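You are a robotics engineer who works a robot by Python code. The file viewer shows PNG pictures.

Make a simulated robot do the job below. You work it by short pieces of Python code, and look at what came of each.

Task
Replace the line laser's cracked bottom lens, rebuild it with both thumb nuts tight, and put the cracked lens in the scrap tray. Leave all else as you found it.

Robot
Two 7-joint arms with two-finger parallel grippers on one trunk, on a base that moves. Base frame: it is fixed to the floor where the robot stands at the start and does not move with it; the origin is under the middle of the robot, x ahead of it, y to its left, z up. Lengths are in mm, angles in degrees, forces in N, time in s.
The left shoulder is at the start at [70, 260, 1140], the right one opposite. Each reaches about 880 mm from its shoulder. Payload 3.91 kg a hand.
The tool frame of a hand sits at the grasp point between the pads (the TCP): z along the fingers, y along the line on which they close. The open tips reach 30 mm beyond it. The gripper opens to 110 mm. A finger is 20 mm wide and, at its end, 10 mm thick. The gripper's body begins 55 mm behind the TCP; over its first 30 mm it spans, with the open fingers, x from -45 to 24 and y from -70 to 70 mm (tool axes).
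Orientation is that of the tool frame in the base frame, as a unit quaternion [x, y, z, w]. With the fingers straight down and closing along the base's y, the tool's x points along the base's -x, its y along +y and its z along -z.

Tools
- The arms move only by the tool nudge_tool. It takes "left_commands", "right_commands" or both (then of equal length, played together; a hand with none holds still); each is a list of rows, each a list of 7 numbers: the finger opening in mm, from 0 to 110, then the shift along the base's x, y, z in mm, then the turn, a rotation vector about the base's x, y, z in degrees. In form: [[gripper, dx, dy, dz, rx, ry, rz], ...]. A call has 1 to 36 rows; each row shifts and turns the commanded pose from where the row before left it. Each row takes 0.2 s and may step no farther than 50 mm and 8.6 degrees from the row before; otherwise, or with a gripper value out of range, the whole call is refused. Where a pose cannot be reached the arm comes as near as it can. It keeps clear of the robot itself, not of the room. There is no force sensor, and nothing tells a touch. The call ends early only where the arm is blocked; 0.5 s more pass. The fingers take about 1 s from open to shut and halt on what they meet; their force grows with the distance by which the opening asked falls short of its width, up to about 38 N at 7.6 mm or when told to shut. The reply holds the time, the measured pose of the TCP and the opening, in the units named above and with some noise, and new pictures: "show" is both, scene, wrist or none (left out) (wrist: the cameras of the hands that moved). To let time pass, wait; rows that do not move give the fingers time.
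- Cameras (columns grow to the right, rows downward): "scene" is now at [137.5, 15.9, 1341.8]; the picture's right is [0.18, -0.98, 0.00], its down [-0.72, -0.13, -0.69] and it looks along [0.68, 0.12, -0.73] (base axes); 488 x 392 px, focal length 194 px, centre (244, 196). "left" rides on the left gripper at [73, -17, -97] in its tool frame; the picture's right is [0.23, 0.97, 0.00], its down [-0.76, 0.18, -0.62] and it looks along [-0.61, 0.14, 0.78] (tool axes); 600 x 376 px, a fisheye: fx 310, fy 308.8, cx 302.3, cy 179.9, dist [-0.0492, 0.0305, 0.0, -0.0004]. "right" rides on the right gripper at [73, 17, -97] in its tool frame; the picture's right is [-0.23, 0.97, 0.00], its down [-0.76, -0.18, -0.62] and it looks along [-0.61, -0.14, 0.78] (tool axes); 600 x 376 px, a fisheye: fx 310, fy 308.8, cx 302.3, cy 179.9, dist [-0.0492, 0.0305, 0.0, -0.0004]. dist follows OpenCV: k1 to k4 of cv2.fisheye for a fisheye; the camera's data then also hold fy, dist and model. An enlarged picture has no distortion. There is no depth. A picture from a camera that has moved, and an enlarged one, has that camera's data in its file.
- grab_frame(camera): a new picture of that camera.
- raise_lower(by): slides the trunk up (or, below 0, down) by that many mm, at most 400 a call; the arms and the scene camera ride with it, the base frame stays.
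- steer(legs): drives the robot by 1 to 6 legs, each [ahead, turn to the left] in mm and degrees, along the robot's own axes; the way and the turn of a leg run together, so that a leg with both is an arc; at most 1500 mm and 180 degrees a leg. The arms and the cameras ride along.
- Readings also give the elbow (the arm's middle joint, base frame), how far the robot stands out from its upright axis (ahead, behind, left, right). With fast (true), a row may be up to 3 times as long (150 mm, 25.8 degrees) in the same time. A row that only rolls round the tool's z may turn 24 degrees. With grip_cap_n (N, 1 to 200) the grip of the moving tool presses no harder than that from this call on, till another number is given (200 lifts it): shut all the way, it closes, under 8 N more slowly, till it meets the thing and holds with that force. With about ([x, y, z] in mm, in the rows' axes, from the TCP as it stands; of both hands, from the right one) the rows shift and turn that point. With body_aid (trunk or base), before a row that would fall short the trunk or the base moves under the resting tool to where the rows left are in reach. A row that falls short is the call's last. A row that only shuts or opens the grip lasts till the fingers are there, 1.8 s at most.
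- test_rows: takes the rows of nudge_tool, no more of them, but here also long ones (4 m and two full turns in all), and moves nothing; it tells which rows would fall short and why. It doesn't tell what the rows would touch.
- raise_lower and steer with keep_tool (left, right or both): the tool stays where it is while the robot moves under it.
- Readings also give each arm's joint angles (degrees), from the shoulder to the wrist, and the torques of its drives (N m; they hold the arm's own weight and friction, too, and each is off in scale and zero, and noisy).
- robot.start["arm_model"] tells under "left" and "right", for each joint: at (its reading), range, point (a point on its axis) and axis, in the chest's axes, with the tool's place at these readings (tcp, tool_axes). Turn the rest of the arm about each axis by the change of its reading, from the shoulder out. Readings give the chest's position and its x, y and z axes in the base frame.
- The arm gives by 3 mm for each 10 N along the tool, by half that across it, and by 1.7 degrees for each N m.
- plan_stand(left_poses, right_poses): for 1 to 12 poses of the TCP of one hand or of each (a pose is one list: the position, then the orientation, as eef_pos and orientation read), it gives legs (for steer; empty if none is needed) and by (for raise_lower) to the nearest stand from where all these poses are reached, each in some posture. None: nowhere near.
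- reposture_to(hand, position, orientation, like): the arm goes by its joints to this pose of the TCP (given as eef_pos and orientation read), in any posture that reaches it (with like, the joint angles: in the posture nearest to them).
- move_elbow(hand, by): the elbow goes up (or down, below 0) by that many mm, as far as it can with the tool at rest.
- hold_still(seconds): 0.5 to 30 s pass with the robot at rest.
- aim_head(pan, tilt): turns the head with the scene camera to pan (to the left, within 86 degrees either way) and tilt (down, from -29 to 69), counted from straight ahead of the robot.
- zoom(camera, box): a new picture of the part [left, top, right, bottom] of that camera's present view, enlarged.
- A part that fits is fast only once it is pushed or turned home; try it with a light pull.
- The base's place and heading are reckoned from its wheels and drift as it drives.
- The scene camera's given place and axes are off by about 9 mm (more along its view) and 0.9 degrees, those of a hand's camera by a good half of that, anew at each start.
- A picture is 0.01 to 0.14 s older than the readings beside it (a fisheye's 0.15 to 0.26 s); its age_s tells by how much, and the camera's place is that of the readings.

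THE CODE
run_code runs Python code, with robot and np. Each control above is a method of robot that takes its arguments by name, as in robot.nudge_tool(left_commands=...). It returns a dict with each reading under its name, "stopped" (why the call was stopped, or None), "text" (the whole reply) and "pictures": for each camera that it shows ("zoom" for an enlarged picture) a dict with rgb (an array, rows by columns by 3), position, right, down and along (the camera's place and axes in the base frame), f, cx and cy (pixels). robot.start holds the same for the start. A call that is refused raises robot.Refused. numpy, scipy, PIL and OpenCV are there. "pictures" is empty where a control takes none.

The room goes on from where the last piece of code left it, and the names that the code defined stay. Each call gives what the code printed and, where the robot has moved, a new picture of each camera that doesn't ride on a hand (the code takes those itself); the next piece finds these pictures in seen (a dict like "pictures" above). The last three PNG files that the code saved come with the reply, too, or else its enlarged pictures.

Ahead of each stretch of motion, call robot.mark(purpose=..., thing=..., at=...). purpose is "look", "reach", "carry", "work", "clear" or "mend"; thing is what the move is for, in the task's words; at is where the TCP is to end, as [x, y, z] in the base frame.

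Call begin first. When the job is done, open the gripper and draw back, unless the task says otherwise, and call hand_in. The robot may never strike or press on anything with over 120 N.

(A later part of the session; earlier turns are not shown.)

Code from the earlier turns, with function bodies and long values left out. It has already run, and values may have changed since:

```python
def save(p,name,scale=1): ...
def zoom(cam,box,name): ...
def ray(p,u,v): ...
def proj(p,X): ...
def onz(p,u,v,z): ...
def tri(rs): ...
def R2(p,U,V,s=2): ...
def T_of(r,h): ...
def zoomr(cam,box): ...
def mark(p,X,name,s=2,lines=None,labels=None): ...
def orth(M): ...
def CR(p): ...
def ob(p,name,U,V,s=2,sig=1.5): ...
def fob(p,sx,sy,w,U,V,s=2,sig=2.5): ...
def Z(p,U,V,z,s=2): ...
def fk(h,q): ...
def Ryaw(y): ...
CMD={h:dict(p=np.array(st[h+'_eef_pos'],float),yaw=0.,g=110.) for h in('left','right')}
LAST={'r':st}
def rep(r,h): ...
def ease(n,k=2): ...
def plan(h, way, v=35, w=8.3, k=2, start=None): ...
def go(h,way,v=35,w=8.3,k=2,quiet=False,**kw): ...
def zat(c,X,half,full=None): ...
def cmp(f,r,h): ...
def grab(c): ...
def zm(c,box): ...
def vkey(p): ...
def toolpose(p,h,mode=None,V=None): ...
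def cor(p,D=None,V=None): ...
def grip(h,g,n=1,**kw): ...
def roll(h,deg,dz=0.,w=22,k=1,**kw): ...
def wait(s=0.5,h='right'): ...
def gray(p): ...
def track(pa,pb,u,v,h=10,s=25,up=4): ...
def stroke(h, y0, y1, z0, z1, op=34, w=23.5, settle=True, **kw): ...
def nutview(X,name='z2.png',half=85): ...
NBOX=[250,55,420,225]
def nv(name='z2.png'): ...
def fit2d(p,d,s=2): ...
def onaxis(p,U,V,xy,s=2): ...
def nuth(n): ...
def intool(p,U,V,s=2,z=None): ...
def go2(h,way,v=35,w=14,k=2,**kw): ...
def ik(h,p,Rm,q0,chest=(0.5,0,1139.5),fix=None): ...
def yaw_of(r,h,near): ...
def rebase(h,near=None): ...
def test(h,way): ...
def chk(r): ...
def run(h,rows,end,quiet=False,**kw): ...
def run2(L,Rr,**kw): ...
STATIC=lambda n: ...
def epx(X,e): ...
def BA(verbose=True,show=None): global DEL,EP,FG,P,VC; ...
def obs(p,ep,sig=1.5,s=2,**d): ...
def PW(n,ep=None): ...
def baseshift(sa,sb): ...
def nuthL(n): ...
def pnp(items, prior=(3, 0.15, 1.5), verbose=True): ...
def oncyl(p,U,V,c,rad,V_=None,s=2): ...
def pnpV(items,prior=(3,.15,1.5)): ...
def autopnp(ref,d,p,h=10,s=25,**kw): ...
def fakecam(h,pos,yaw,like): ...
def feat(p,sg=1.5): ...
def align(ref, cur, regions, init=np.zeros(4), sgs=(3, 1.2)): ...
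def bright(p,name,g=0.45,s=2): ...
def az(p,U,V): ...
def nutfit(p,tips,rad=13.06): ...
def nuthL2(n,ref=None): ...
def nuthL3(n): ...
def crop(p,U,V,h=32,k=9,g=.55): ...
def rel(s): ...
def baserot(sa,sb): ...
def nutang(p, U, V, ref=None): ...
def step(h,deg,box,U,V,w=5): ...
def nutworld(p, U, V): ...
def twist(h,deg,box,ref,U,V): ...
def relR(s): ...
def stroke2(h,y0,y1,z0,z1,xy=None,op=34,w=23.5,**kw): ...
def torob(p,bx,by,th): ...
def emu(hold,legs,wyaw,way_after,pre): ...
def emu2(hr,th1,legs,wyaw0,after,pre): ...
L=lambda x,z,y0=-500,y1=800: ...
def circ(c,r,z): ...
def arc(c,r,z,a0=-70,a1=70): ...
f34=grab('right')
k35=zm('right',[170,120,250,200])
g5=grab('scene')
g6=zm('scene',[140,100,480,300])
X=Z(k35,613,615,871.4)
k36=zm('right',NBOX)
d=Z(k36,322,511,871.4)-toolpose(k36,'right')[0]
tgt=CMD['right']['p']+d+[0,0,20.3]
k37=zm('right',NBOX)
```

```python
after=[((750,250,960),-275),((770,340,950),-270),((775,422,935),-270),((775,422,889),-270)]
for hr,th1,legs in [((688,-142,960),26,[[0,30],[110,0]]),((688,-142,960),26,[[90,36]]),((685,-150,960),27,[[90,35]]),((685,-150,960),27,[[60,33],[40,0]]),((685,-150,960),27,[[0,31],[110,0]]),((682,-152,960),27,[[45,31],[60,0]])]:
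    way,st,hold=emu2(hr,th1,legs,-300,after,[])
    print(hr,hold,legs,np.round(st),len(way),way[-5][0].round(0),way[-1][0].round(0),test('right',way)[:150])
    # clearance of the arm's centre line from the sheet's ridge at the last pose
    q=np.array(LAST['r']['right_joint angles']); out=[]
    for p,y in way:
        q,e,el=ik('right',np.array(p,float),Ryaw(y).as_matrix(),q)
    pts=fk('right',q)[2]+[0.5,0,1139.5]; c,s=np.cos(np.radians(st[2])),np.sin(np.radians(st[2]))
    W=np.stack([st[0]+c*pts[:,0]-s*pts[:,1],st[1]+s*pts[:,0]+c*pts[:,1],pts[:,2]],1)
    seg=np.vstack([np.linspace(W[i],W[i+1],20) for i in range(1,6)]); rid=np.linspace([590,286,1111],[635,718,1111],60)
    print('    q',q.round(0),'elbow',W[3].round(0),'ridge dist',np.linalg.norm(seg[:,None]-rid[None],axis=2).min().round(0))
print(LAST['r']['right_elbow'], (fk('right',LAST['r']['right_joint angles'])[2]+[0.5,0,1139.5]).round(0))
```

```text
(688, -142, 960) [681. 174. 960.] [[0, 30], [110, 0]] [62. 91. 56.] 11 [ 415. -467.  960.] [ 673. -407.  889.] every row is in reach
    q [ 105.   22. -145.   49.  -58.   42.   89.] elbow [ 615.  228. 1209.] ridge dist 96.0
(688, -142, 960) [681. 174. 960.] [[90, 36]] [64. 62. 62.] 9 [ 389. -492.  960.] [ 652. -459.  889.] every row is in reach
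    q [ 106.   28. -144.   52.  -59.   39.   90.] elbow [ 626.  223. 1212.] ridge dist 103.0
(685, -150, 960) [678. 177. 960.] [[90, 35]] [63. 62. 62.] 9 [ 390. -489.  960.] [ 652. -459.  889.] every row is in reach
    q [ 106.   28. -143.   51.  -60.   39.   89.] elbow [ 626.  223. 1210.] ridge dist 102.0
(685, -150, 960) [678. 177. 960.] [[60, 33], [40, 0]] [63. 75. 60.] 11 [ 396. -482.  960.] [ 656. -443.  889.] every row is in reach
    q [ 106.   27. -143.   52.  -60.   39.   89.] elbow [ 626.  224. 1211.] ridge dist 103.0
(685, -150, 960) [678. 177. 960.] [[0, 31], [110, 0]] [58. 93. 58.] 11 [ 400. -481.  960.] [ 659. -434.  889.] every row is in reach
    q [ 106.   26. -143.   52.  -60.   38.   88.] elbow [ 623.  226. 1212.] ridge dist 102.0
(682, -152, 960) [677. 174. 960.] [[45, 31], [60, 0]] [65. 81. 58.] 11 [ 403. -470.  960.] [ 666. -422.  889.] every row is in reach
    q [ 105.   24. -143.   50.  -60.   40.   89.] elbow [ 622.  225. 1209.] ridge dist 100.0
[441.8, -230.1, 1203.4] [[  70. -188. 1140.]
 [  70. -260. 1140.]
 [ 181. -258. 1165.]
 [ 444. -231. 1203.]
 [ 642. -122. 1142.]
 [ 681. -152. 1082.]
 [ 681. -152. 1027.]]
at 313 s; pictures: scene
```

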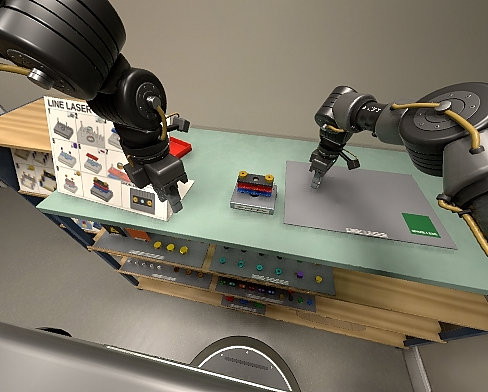

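```python
def trial(up,hr,th1,legs,tg=(775,422)):
    after=[((750,250,960-up),-275),((770,340,950-up),-270),((*tg,935-up),-270),((*tg,889-up),-270)]
    way,st,hold=emu2((hr[0],hr[1],hr[2]-up),th1,legs,-300,after,[])
    txt=test('right',way)[:110]
    q=np.array(LAST['r']['right_joint angles']); c,s=np.cos(np.radians(st[2])),np.sin(np.radians(st[2])); ds=[]
    for p,y in way:
        q,e,el=ik('right',np.array(p,float),Ryaw(y).as_matrix(),q)
        pts=fk('right',q)[2]+[0.5,0,1139.5+up]
        W=np.stack([st[0]+c*pts[:,0]-s*pts[:,1],st[1]+s*pts[:,0]+c*pts[:,1],pts[:,2]],1)
        seg=np.vstack([np.linspace(W[i],W[i+1],20) for i in range(1,6)]); rid=np.linspace([590,286,1111],[635,718,1111],60)
        ds.append(np.linalg.norm(seg[:,None]-rid[None],axis=2).min().round(0))
    print(up,hr,hold,legs,np.round(st),len(way),way[-5][0].round(0),way[-1][0].round(0),txt,'\n    q',q.round(0),'elbow',W[3].round(0),'ridge',ds[-5:])
for up in (70,120,170):
    hr=(681.5,-151.7,891.3+up)
    for th1,legs in [(27,[[45,31],[60,0]]),(27,[[60,38],[50,0]]),(27,[[40,40],[90,0]]),(27,[[95,45]])]:
        trial(up,hr,th1,legs)
```

```text
70 (681.5, -151.7, 961.3) [676. 174. 891.] [[45, 31], [60, 0]] [65. 81. 58.] 11 [ 403. -469.  891.] [ 666. -422.  819.] every row is in reach 
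    q [  97.   24. -141.   47.  -55.   36.   89.] elbow [ 624.  233. 1230.] ridge [np.float64(141.0), np.float64(164.0), np.float64(170.0), np.float64(138.0), np.float64(111.0)]
70 (681.5, -151.7, 961.3) [676. 174. 891.] [[60, 38], [50, 0]] [62. 88. 65.] 11 [ 338. -520.  891.] [ 604. -505.  819.] every row is in reach 
    q [ 102.   38. -140.   61.  -55.   28.   92.] elbow [ 657.  227. 1250.] ridge [np.float64(141.0), np.float64(164.0), np.float64(173.0), np.float64(155.0), np.float64(134.0)]
70 (681.5, -151.7, 961.3) [676. 174. 891.] [[40, 40], [90, 0]] [ 62. 112.  67.] 12 [ 298. -541.  891.] [ 564. -535.  819.] right hand would fall short: row 7, 8, 9 (row 7: joint 3, 5 at its end (1 is at the shoulder); short by 8.0 mm 
    q [ 105.   46. -139.   69.  -56.   23.   92.] elbow [ 674.  225. 1257.] ridge [np.float64(114.0), np.float64(164.0), np.float64(173.0), np.float64(161.0), np.float64(144.0)]
70 (681.5, -151.7, 961.3) [676. 174. 891.] [[95, 45]] [60. 70. 72.] 10 [ 289. -554.  891.] [ 555. -571.  819.] right hand would fall short: row 6, 7 (row 6: joint 3, 5 at its end (1 is at the shoulder); short by 61.0 mm a 
    q [ 104.   48. -140.   65.  -57.   24.   92.] elbow [ 667.  224. 1252.] ridge [np.float64(105.0), np.float64(164.0), np.float64(173.0), np.float64(159.0), np.float64(140.0)]
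120 (681.5, -151.7, 1011.3) [676. 174. 891.] [[45, 31], [60, 0]] [65. 81. 58.] 11 [ 403. -469.  891.] [ 666. -422.  769.] every row is in reach 
    q [  91.   22. -142.   42.  -50.   37.   91.] elbow [ 618.  241. 1241.] ridge [np.float64(145.0), np.float64(164.0), np.float64(172.0), np.float64(143.0), np.float64(112.0)]
120 (681.5, -151.7, 1011.3) [676. 174. 891.] [[60, 38], [50, 0]] [62. 88. 65.] 11 [ 338. -520.  891.] [ 604. -505.  769.] every row is in reach 
    q [  96.   37. -140.   57.  -50.   27.   93.] elbow [ 653.  237. 1266.] ridge [np.float64(145.0), np.float64(164.0), np.float64(173.0), np.float64(157.0), np.float64(135.0)]
120 (681.5, -151.7, 1011.3) [676. 174. 891.] [[40, 40], [90, 0]] [ 62. 112.  67.] 12 [ 298. -541.  891.] [ 564. -535.  769.] right hand would fall short: row 7, 8, 9 (row 7: joint 3, 5 at its end (1 is at the shoulder); short by 8.0 mm 
    q [  98.   45. -140.   66.  -50.   22.   93.] elbow [ 672.  237. 1276.] ridge [np.float64(115.0), np.float64(164.0), np.float64(173.0), np.float64(162.0), np.float64(145.0)]
120 (681.5, -151.7, 1011.3) [676. 174. 891.] [[95, 45]] [60. 70. 72.] 10 [ 289. -554.  891.] [ 555. -571.  769.] right hand would fall short: row 6, 7 (row 6: joint 3, 5 at its end (1 is at the shoulder); short by 61.0 mm a 
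    q [  97.   47. -140.   61.  -51.   24.   93.] elbow [ 664.  236. 1271.] ridge [np.float64(107.0), np.float64(164.0), np.float64(173.0), np.float64(160.0), np.float64(141.0)]
170 (681.5, -151.7, 1061.3) [676. 174. 891.] [[45, 31], [60, 0]] [65. 81. 58.] 11 [ 403. -469.  891.] [ 666. -422.  719.] every row is in reach 
    q [  84.   19. -146.   34.  -44.   40.   93.] elbow [ 603.  250. 1246.] ridge [np.float64(165.0), np.float64(164.0), np.float64(173.0), np.float64(142.0), np.float64(106.0)]
170 (681.5, -151.7, 1061.3) [676. 174. 891.] [[60, 38], [50, 0]] [62. 88. 65.] 11 [ 338. -520.  891.] [ 604. -505.  719.] every row is in reach 
    q [  89.   35. -141.   51.  -45.   29.   94.] elbow [ 644.  249. 1278.] ridge [np.float64(165.0), np.float64(164.0), np.float64(173.0), np.float64(157.0), np.float64(134.0)]
170 (681.5, -151.7, 1061.3) [676. 174. 891.] [[40, 40], [90, 0]] [ 62. 112.  67.] 12 [ 298. -541.  891.] [ 564. -535.  719.] right hand would fall short: row 7, 8 (row 7: joint 3, 5 at its end (1 is at the shoulder); short by 8.0 mm an 
    q [  91.   42. -140.   60.  -45.   23.   94.] elbow [ 665.  250. 1291.] ridge [np.float64(132.0), np.float64(164.0), np.float64(173.0), np.float64(163.0), np.float64(144.0)]
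170 (681.5, -151.7, 1061.3) [676. 174. 891.] [[95, 45]] [60. 70. 72.] 10 [ 289. -554.  891.] [ 555. -571.  719.] right hand would fall short: row 6, 7 (row 6: joint 3, 5 at its end (1 is at the shoulder); short by 61.0 mm a 
    q [  90.   45. -141.   56.  -45.   25.   94.] elbow [ 656.  249. 1285.] ridge [np.float64(121.0), np.float64(164.0), np.float64(173.0), np.float64(160.0), np.float64(140.0)]
at 313 s; pictures: scene
```

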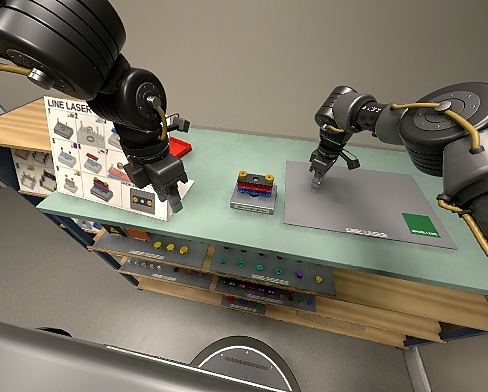

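```python
robot.mark(purpose='carry',thing='cracked lens',at=[775,422,889])
r=robot.raise_lower(by=70); LAST['r']=r; print(r['stopped'],r['right_eef_pos'],r['right_gripper_width'],r['chest position'])
if 23<r['right_gripper_width']<27 and r['right_eef_pos'][2]>950:
    r=robot.steer(legs=[[0,27]]); LAST['r']=r; print(r['text'])
    f38=grab('right'); mark(cor(f38),None,'f38.png')
    TR=np.array([(720,391,884),(763,508,884),(853,476,884),(810,360,884),(720,391,884)],float)
    g7=zat('scene',(640,300,950),110); mark(cor(g7),[(590,286,1111),(623,303,852),(436,303,852),PW('baseTFL'),PW('baseTFR')],'g7.png',lines=[TR])
```

```text
None [681.7, -152.5, 962.4] 24.7 [1.3, 0.8, 1208.7]
t: 316.8
left_eef_pos: [235.8, 363.2, 1121.6]
left_orientation: [1.0, -0.016, 0.001, 0.0]
left_gripper_width: 35.6
left_joint angles: [141.9, 31.7, -119.0, 136.0, -59.4, 30.5, -17.5]
left_joint torques: [13.5, -3.09, 5.44, -3.94, 0.14, -0.01, -0.05]
left_elbow: [59.9, 519.3, 1460.7]
right_eef_pos: [675.0, 176.8, 962.6]
right_orientation: [-0.689, 0.724, 0.0, 0.002]
right_gripper_width: 24.7
right_joint angles: [102.4, -1.1, -132.8, 45.5, -65.3, 38.3, 80.4]
right_joint torques: [18.26, 1.67, 4.43, -3.19, 0.2, 0.03, -0.11]
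right_elbow: [500.4, -4.8, 1267.6]
trunk travel left (down, up): [-719.0, 221.0]
robot x, y, heading: [1.7, 0.5, 27.3]
stands out: [741.0, 284.0, 513.0, 327.0]
chest position: [-0.2, -0.1, 1209.3]
chest axes: [[0.89, 0.456, -0.0001], [-0.456, 0.89, -0.0007], [-0.0002, 0.0007, 1.0]]
head pan, tilt: [10.3, 46.7]
at 317 s; pictures: scene, f38.png, g7.png
```

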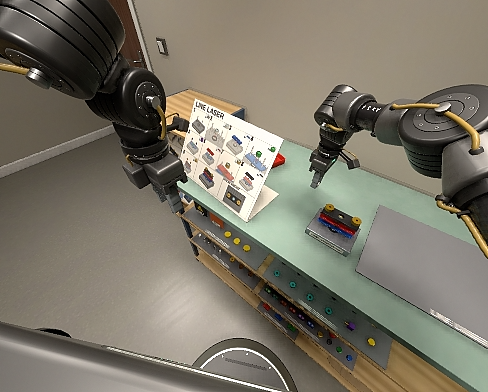

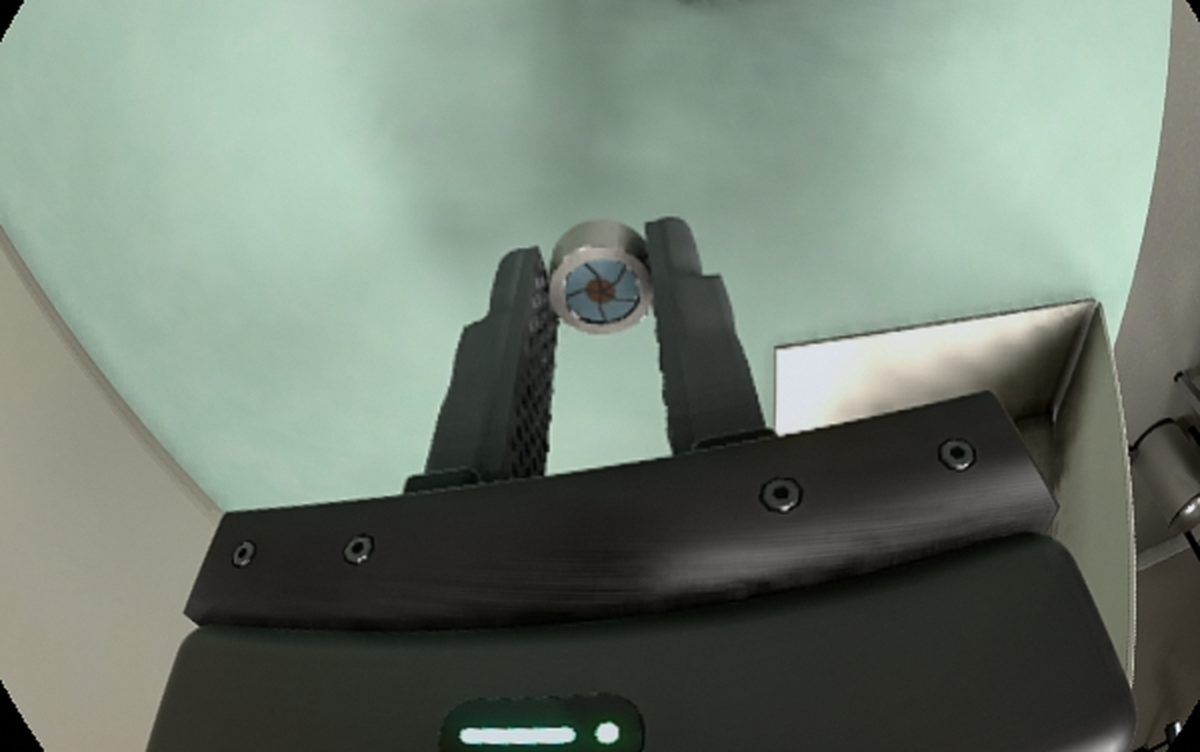

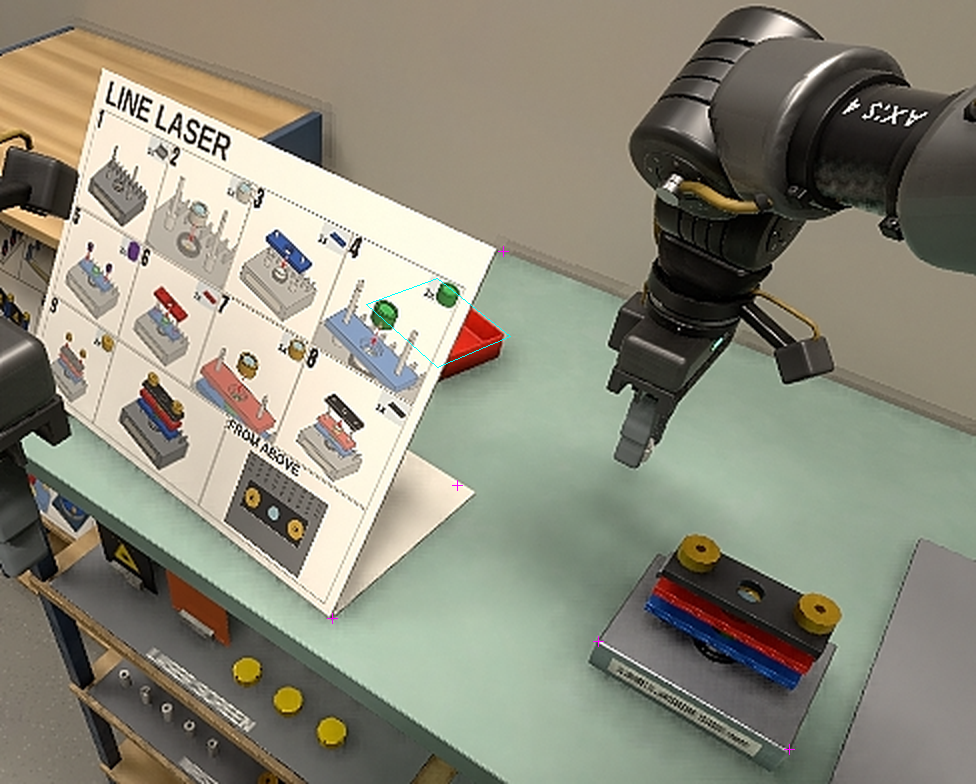

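```python
r=robot.steer(legs=[[60,37.7],[50,0]],keep_tool='right'); LAST['r']=r; print(r['text'])
rebase('right',near=-273); rebase('left',near=216); print(CMD)
f39=grab('right'); mark(cor(f39),None,'f39.png')
print(test('right',[((750,250,960),-272),((770,340,950),-270),((775,422,935),-270),((775,422,888),-270)]))
print(test('right',[((750,250,960),-272),((770,340,950),-270),((786,434,935),-270),((786,434,886),-270)]))
```

```text
t: 324.4
left_eef_pos: [31.2, 516.7, 1120.8]
left_orientation: [0.952, 0.305, 0.0, 0.002]
left_gripper_width: 35.6
left_joint angles: [141.8, 32.1, -118.3, 135.7, -60.0, 31.1, -17.7]
left_joint torques: [12.92, -3.43, 5.4, -4.11, 0.1, 0.02, -0.07]
left_elbow: [-210.1, 535.5, 1461.4]
right_eef_pos: [674.6, 177.1, 962.3]
right_orientation: [-0.691, 0.723, 0.003, 0.0]
right_gripper_width: 24.7
right_joint angles: [138.4, 80.5, -140.5, 123.1, -83.8, 4.6, 106.6]
right_joint torques: [6.18, -14.98, 10.16, 0.69, 0.37, -0.14, -0.26]
right_elbow: [691.5, -57.0, 1249.5]
trunk travel left (down, up): [-716.0, 224.0]
robot x, y, heading: [60.5, 87.6, 64.3]
stands out: [472.0, 284.0, 514.0, 706.0]
chest position: [63.6, 86.6, 1206.5]
chest axes: [[0.4321, 0.9018, -0.0004], [-0.9018, 0.4321, 0.0002], [0.0003, 0.0003, 1.0]]
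head pan, tilt: [10.3, 46.7]
{'left': {'p': array([  31.2,  516.7, 1120.8]), 'yaw': np.float64(215.52851348628602), 'g': 36.0}, 'right': {'p': array([674.6, 177.1, 962.3]), 'yaw': np.float64(-272.5933750465009), 'g': 0.0}}
every row is in reach
every row is in reach
at 324 s; pictures: scene, f39.png
```

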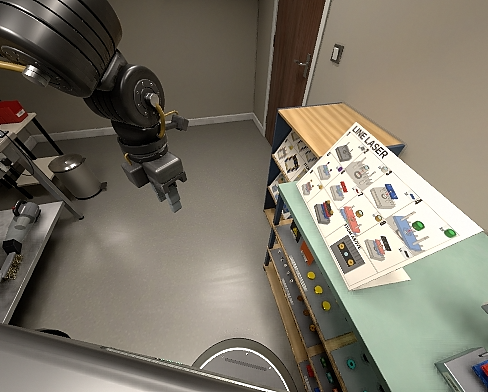

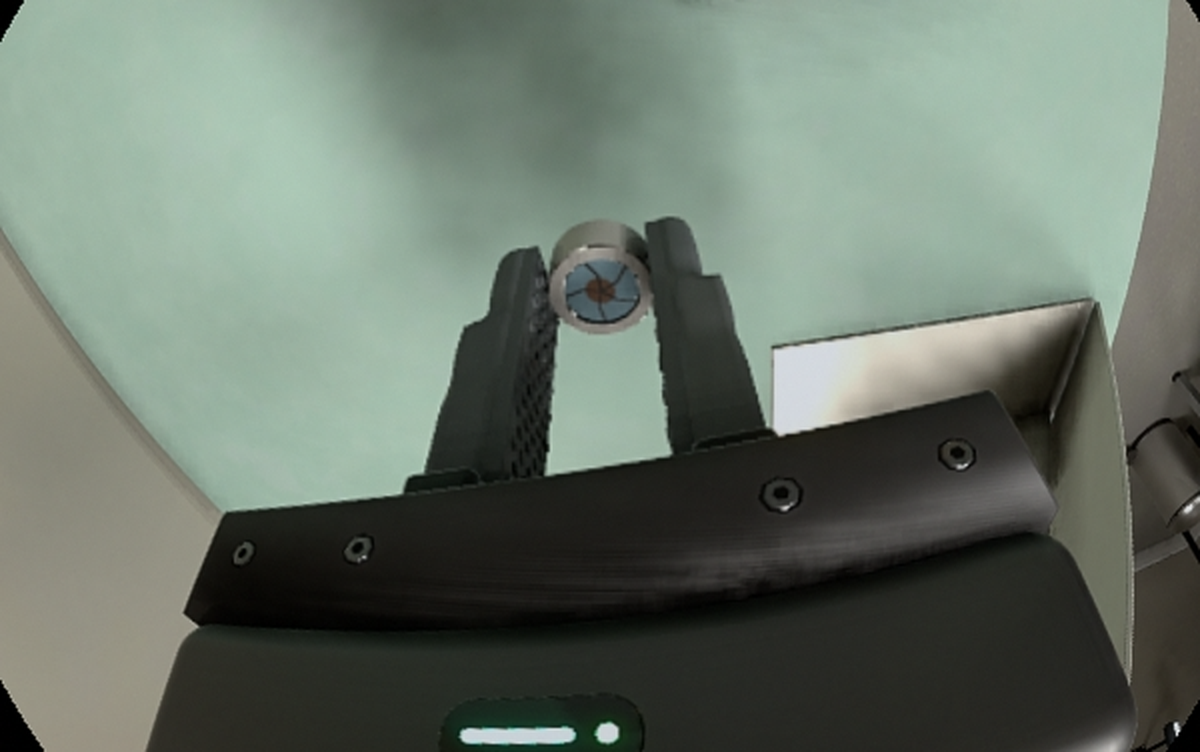

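```python
robot.mark(purpose='look',thing='scrap tray',at=[674.6,177.1,962.3])
r=robot.aim_head(pan=-50,tilt=38); LAST['r']=r
robot.mark(purpose='carry',thing='cracked lens',at=[782,428,889])
r=go('right',[((748,245,962),-272,0),((772,335,957),-270,0),((781,424,940),-270,0)],v=30)
wait()
print(LAST['r']['right_elbow'])
f40=grab('right'); mark(cor(f40),None,'f40.png',lines=[np.vstack([np.linspace(TR[i],TR[i+1],10) for i in range(4)])])
k41=zm('right',[150,0,480,260]); mark(cor(k41),None,'k41.png',lines=[TR])
```

```text
right t 328.9 stop None cmd [781. 424. 940.] -270.0 | err [-1.5 -0.7 -0.5] [ 0.08  0.08 -0.16] w 24.7
   q [103.5, 38.6, -129.0, 55.6, -69.8, 25.7, 82.6] tq [16.49, -2.51, 7.17, -1.84, 0.33, 0.04, -0.19] chest [62.7, 87.0, 1206.0]
right t 329.4 stop None cmd [781. 424. 940.] -270.0 | err [-1.5 -0.7 -0.4] [ 0.08  0.08 -0.16] w 24.7
   q [103.5, 38.6, -129.0, 55.6, -69.8, 25.7, 82.6] tq [15.87, -2.07, 7.67, -1.37, 0.28, -0.03, -0.23] chest [62.6, 87.1, 1206.1]
[654.6, 222.0, 1258.1]
at 329 s; pictures: scene, f40.png, k41.png
```

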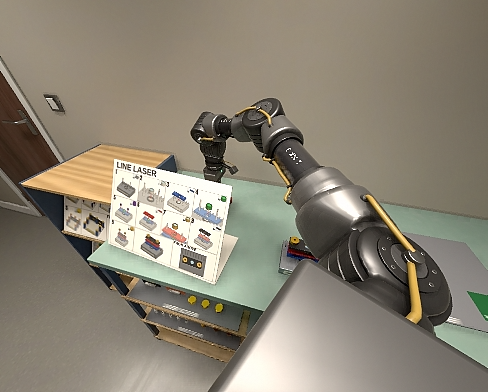

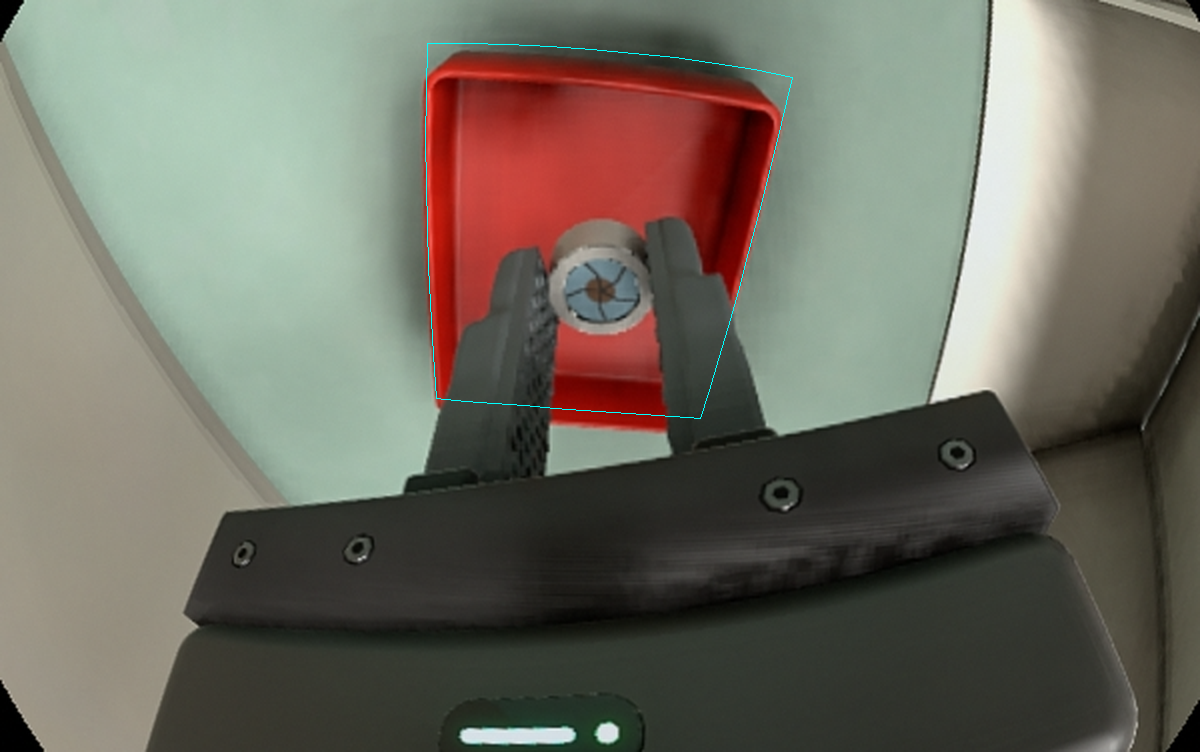

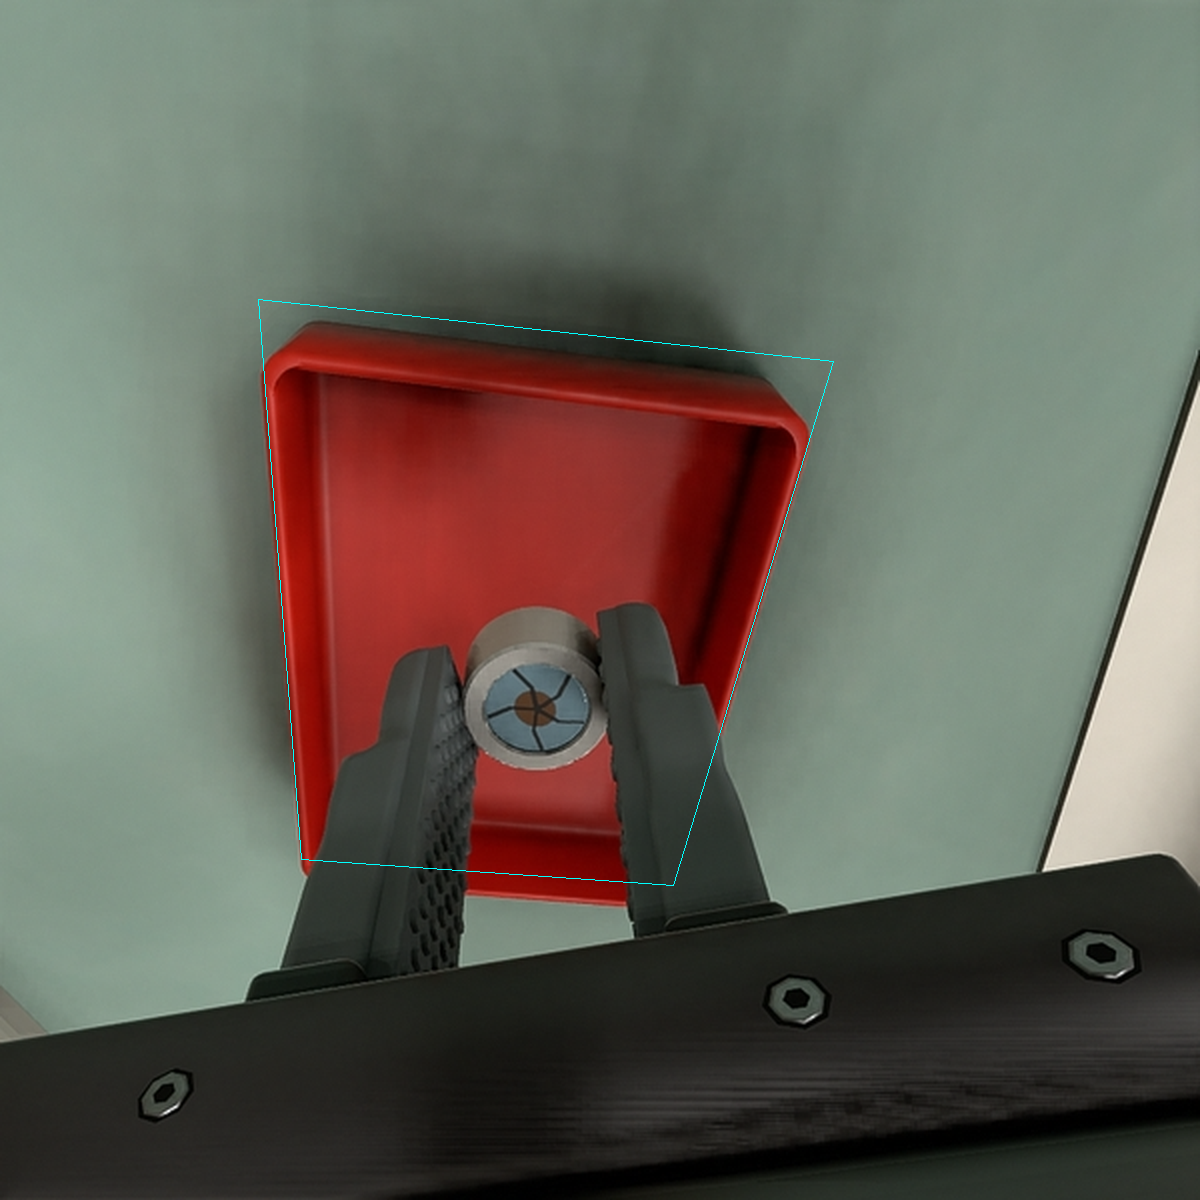

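```python
for z in (850,854,858,862):
    print(z,Z(k41,328,600,z),Z(k41,713,600,z),Z(k41,550,828,z))
for z in (876,880,884):
    print('rim',z,Z(k41,283,600,z),Z(k41,757,600,z),Z(k41,550,897,z),Z(k41,550,397,z),'outer',Z(k41,270,362,z),Z(k41,808,425,z))
print('foot',Z(k41,318,321,852),Z(k41,765,378,852))
print(intool(k37,350,675))
r=go('right',[((784,430,915),-270,0),((785,431,893),-270,0),((785,431,888),-270,0)],v=[16,12,4],k=1)
wait()
k42=zm('right',NBOX); mark(cor(k42),None,'k42.png')
k43=zm('right',[150,0,480,260]); mark(cor(k43),None,'k43.png')
```

```text
850 [831.74 425.46 850.  ] [740.71 447.65 850.  ] [795.92 509.73 850.  ]
854 [830.28 423.82 854.  ] [741.15 445.55 854.  ] [795.2  506.34 854.  ]
858 [828.83 422.18 858.  ] [741.59 443.45 858.  ] [794.49 502.95 858.  ]
862 [827.37 420.55 862.  ] [742.02 441.35 862.  ] [793.78 499.56 862.  ]
rim 876 [831.43 412.58 876.  ] [734.51 436.21 876.  ] [796.98 512.26 876.  ] [768.   387.16 876.  ] outer [814.71 369.99 876.  ] [722.65 403.06 876.  ]
rim 880 [829.75 411.   880.  ] [735.16 434.05 880.  ] [796.13 508.28 880.  ] [767.85 386.19 880.  ] outer [813.44 369.43 880.  ] [723.58 401.71 880.  ]
rim 884 [828.07 409.41 884.  ] [735.81 431.9  884.  ] [795.28 504.3  884.  ] [767.7  385.21 884.  ] outer [812.16 368.87 884.  ] [724.52 400.35 884.  ]
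foot [810.1  368.79 852.  ] [725.25 399.81 852.  ]
[-0.09  0.4  19.46]
right t 331.0 stop None cmd [785. 431. 888.] -270.0 | err [-1.4 -0.1 -0.3] [ 0.08  0.08 -0.16] w 24.7
   q [96.1, 35.9, -128.8, 48.6, -65.3, 26.6, 81.4] tq [14.85, -1.15, 6.63, -1.27, 0.3, -0.27, -0.02] chest [61.9, 85.6, 1205.8]
right t 331.5 stop None cmd [785. 431. 888.] -270.0 | err [-1.4  0.  -0.3] [-0.08  0.08 -0.16] w 24.7
   q [96.2, 35.9, -128.8, 48.6, -65.3, 26.6, 81.4] tq [15.46, -0.85, 6.23, -1.52, 0.32, -0.1, -0.2] chest [62.0, 85.7, 1205.8]
at 332 s; pictures: scene, k42.png, k43.png
```

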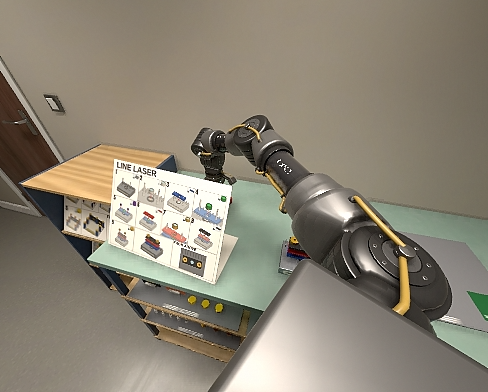

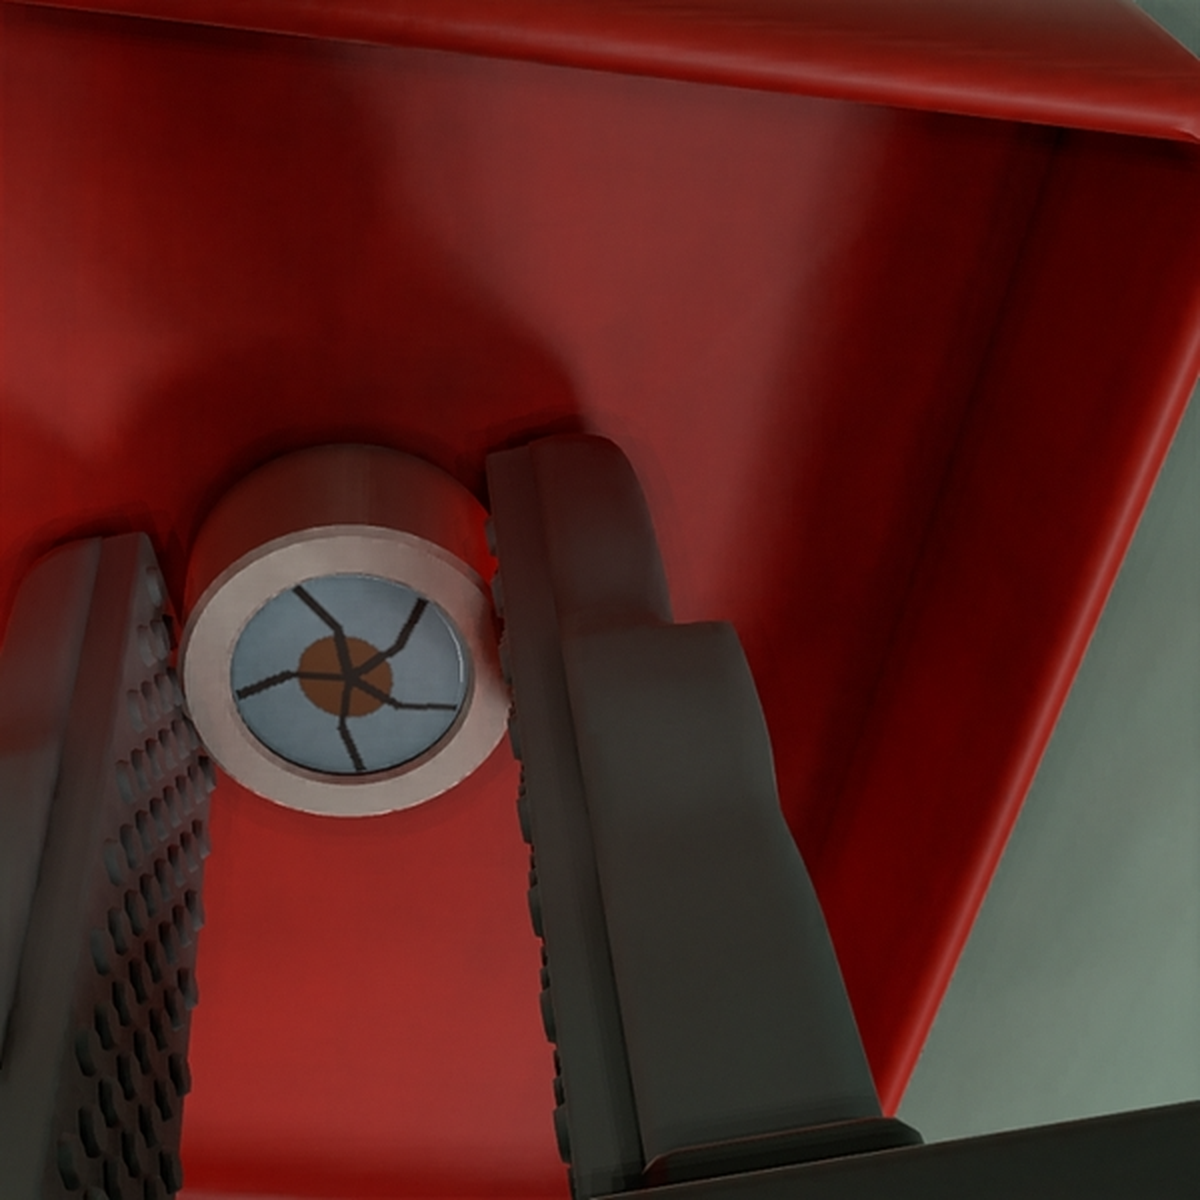

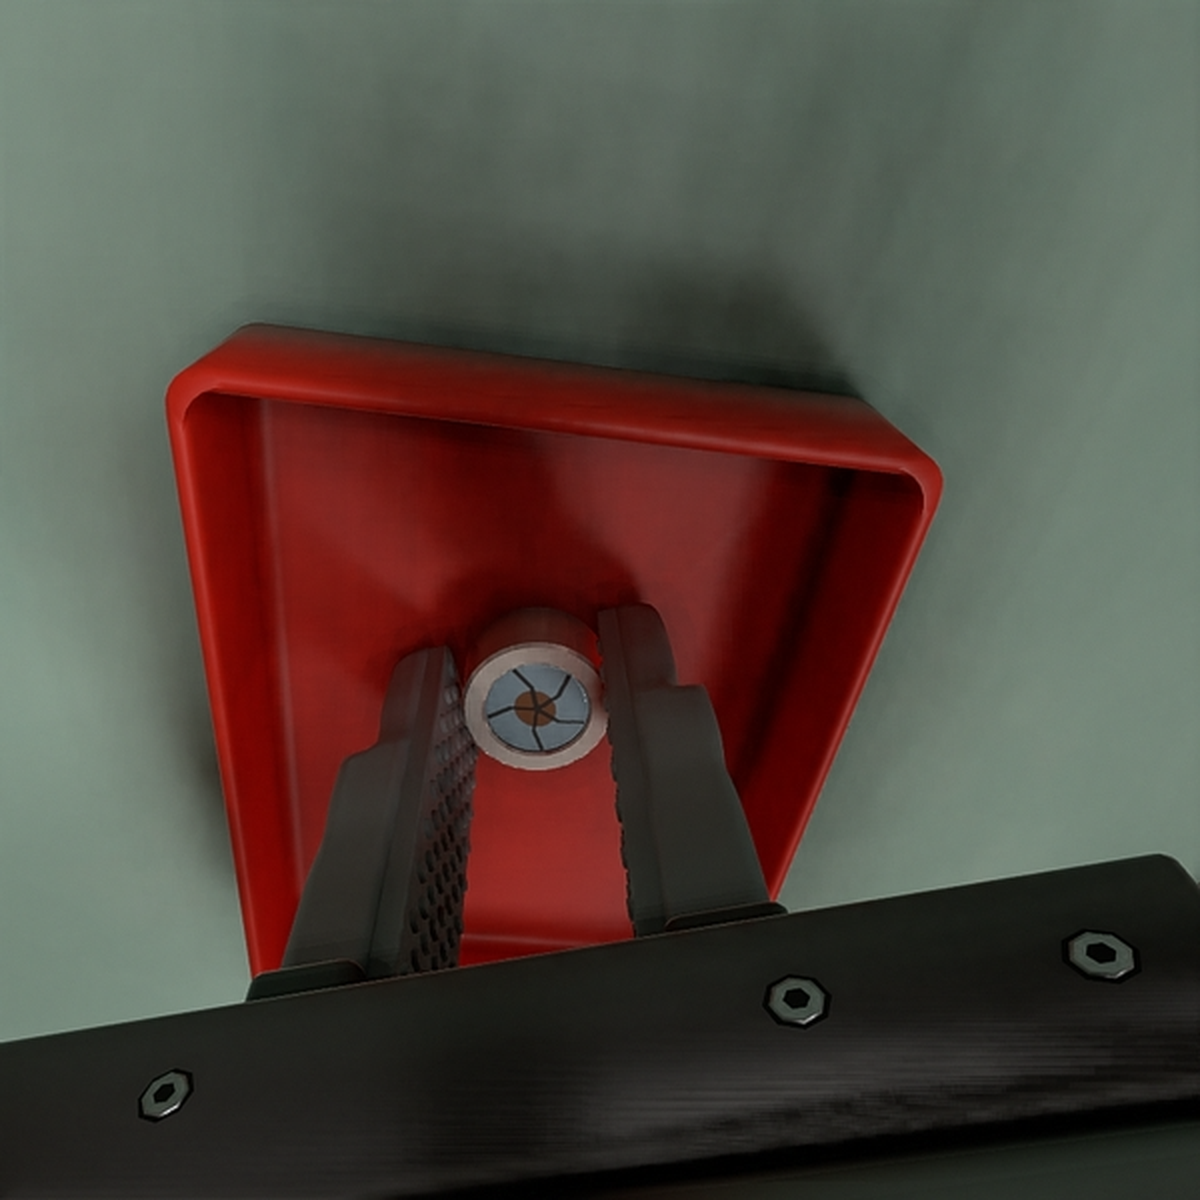

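```python
r=go('right',[((785,431,884.8),-270,0)],v=2,k=1)
wait()
k44=zm('right',NBOX); print(track(k42,k44,500,35,25,20), track(k42,k44,175,337,25,10)); mark(cor(k44),None,'k44.png')
```

```text
right t 332.1 stop None cmd [785.  431.  884.8] -270.0 | err [-1.5  0.   2.9] [ 0.08  0.08 -0.16] w 24.7
   q [96.1, 35.9, -128.8, 48.5, -65.3, 26.5, 81.4] tq [13.34, -1.03, 6.13, -1.22, 0.49, 0.03, -0.19] chest [61.6, 85.5, 1205.8]
right t 332.6 stop None cmd [785.  431.  884.8] -270.0 | err [-1.5  0.   2.9] [ 0.08  0.08 -0.16] w 24.7
   q [96.1, 35.9, -128.8, 48.5, -65.3, 26.5, 81.4] tq [14.02, -0.75, 5.62, -0.48, 0.37, 0.04, -0.26] chest [61.5, 85.4, 1205.8]
(array([-1.,  0.]), 1.0) (array([0., 0.]), 1.0)
at 333 s; pictures: scene, k44.png
```

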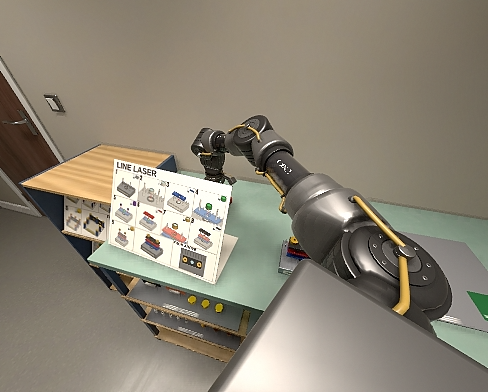

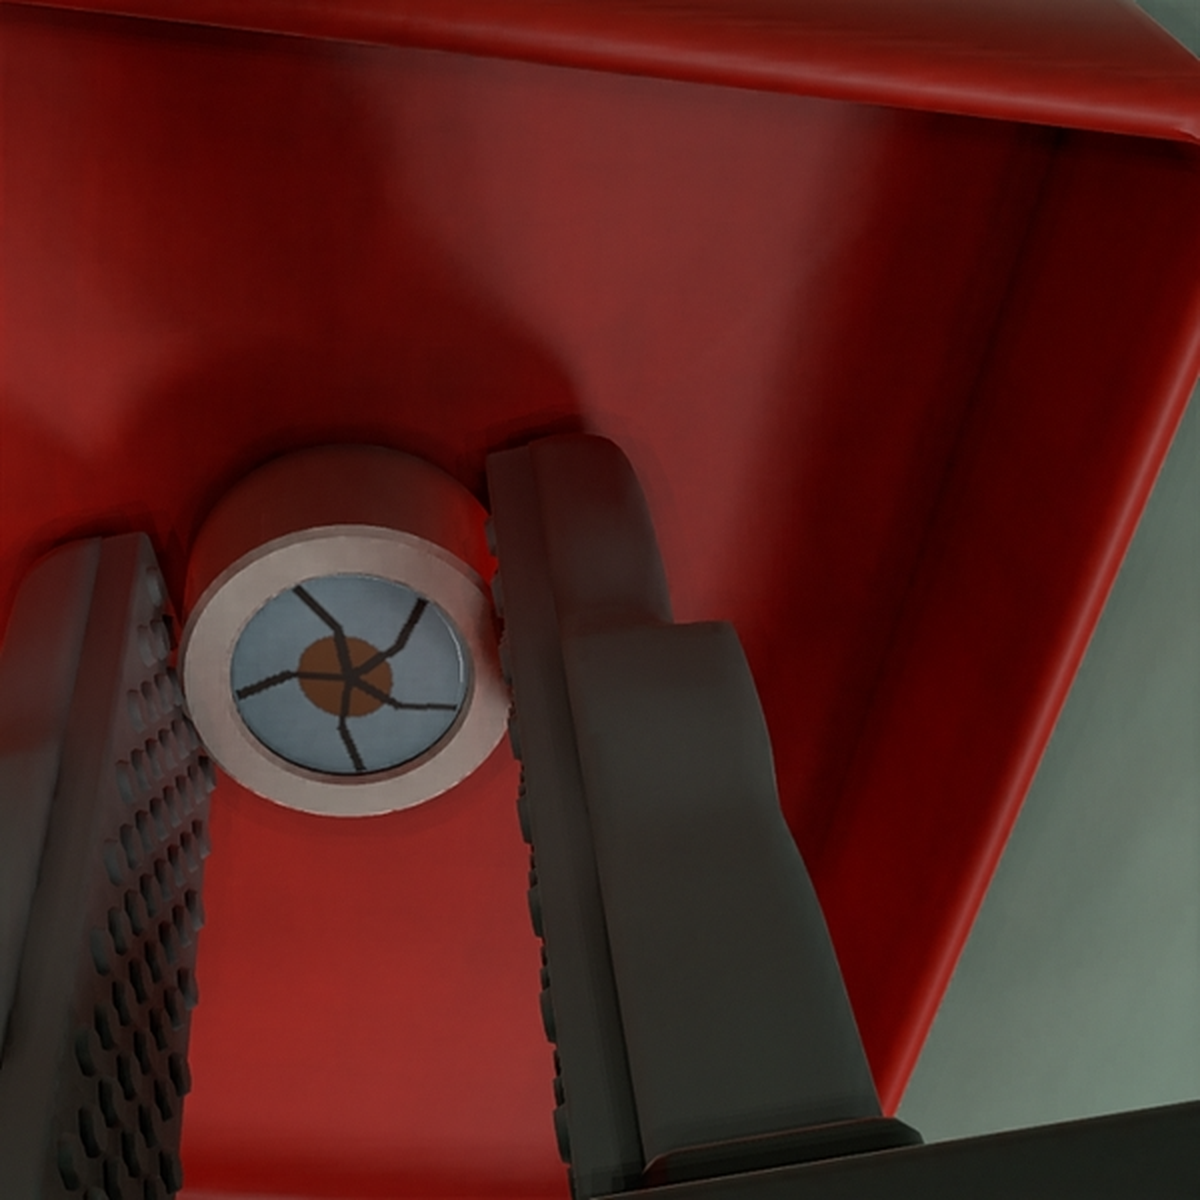

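```python
print(test('right',[((785,431,935),-270),((780,400,985),-270),((772,335,1010),-270)]))
robot.mark(purpose='clear',thing='cracked lens',at=[772,335,1010])
e=dict(CMD['right']); e['g']=38.; e['p']=e['p']+[0,0,2.4]
run('right',[[0,0,0,2.4,0,0,0],[38,0,0,0,0,0,0]],e)
r=go('right',[((784.5,431,935),-270,38),((780,400,985),-270,50),((772,335,1010),-270,60)],v=[18,30,30])
wait()
f45=grab('right'); mark(cor(f45),None,'f45.png')
k46=zat('right',(786,436,868),60,f45); mark(cor(k46),None,'k46.png')
g8=zm('scene',[90,130,340,330]); mark(cor(g8),[(590,286,1111),(635,718,1111),(436,303,852),PW('baseTFL')],'g8.png')
```

```text
every row is in reach
right t 333.5 stop None cmd [785.  431.  887.2] -270.0 | err [-0.7  0.7  0.4] [ 0.08 -0.08 -0.  ] w 37.8
   q [96.1, 36.0, -128.6, 48.9, -65.2, 26.2, 81.4] tq [16.23, 0.14, 6.66, -1.32, 0.27, -0.19, -0.1] chest [62.1, 85.8, 1205.7]
right t 336.2 stop None cmd [ 772.  335. 1010.] -270.0 | err [ 0.4 -1.9 -0.5] [ 0.24  0.24 -0.16] w 59.9
   q [118.2, 54.3, -127.1, 78.6, -79.5, 18.7, 85.2] tq [13.28, -6.81, 10.43, -0.04, 0.24, -0.15, -0.04] chest [62.8, 86.4, 1203.7]
right t 336.7 stop None cmd [ 772.  335. 1010.] -270.0 | err [ 0.5 -1.8 -0.4] [0.4  0.4  0.08] w 59.9
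   q [118.2, 54.3, -127.1, 78.6, -79.5, 18.7, 85.3] tq [12.5, -7.38, 10.33, -0.6, 0.28, -0.06, -0.18] chest [62.8, 86.4, 1203.7]
at 337 s; pictures: scene, f45.png, k46.png, g8.png
```

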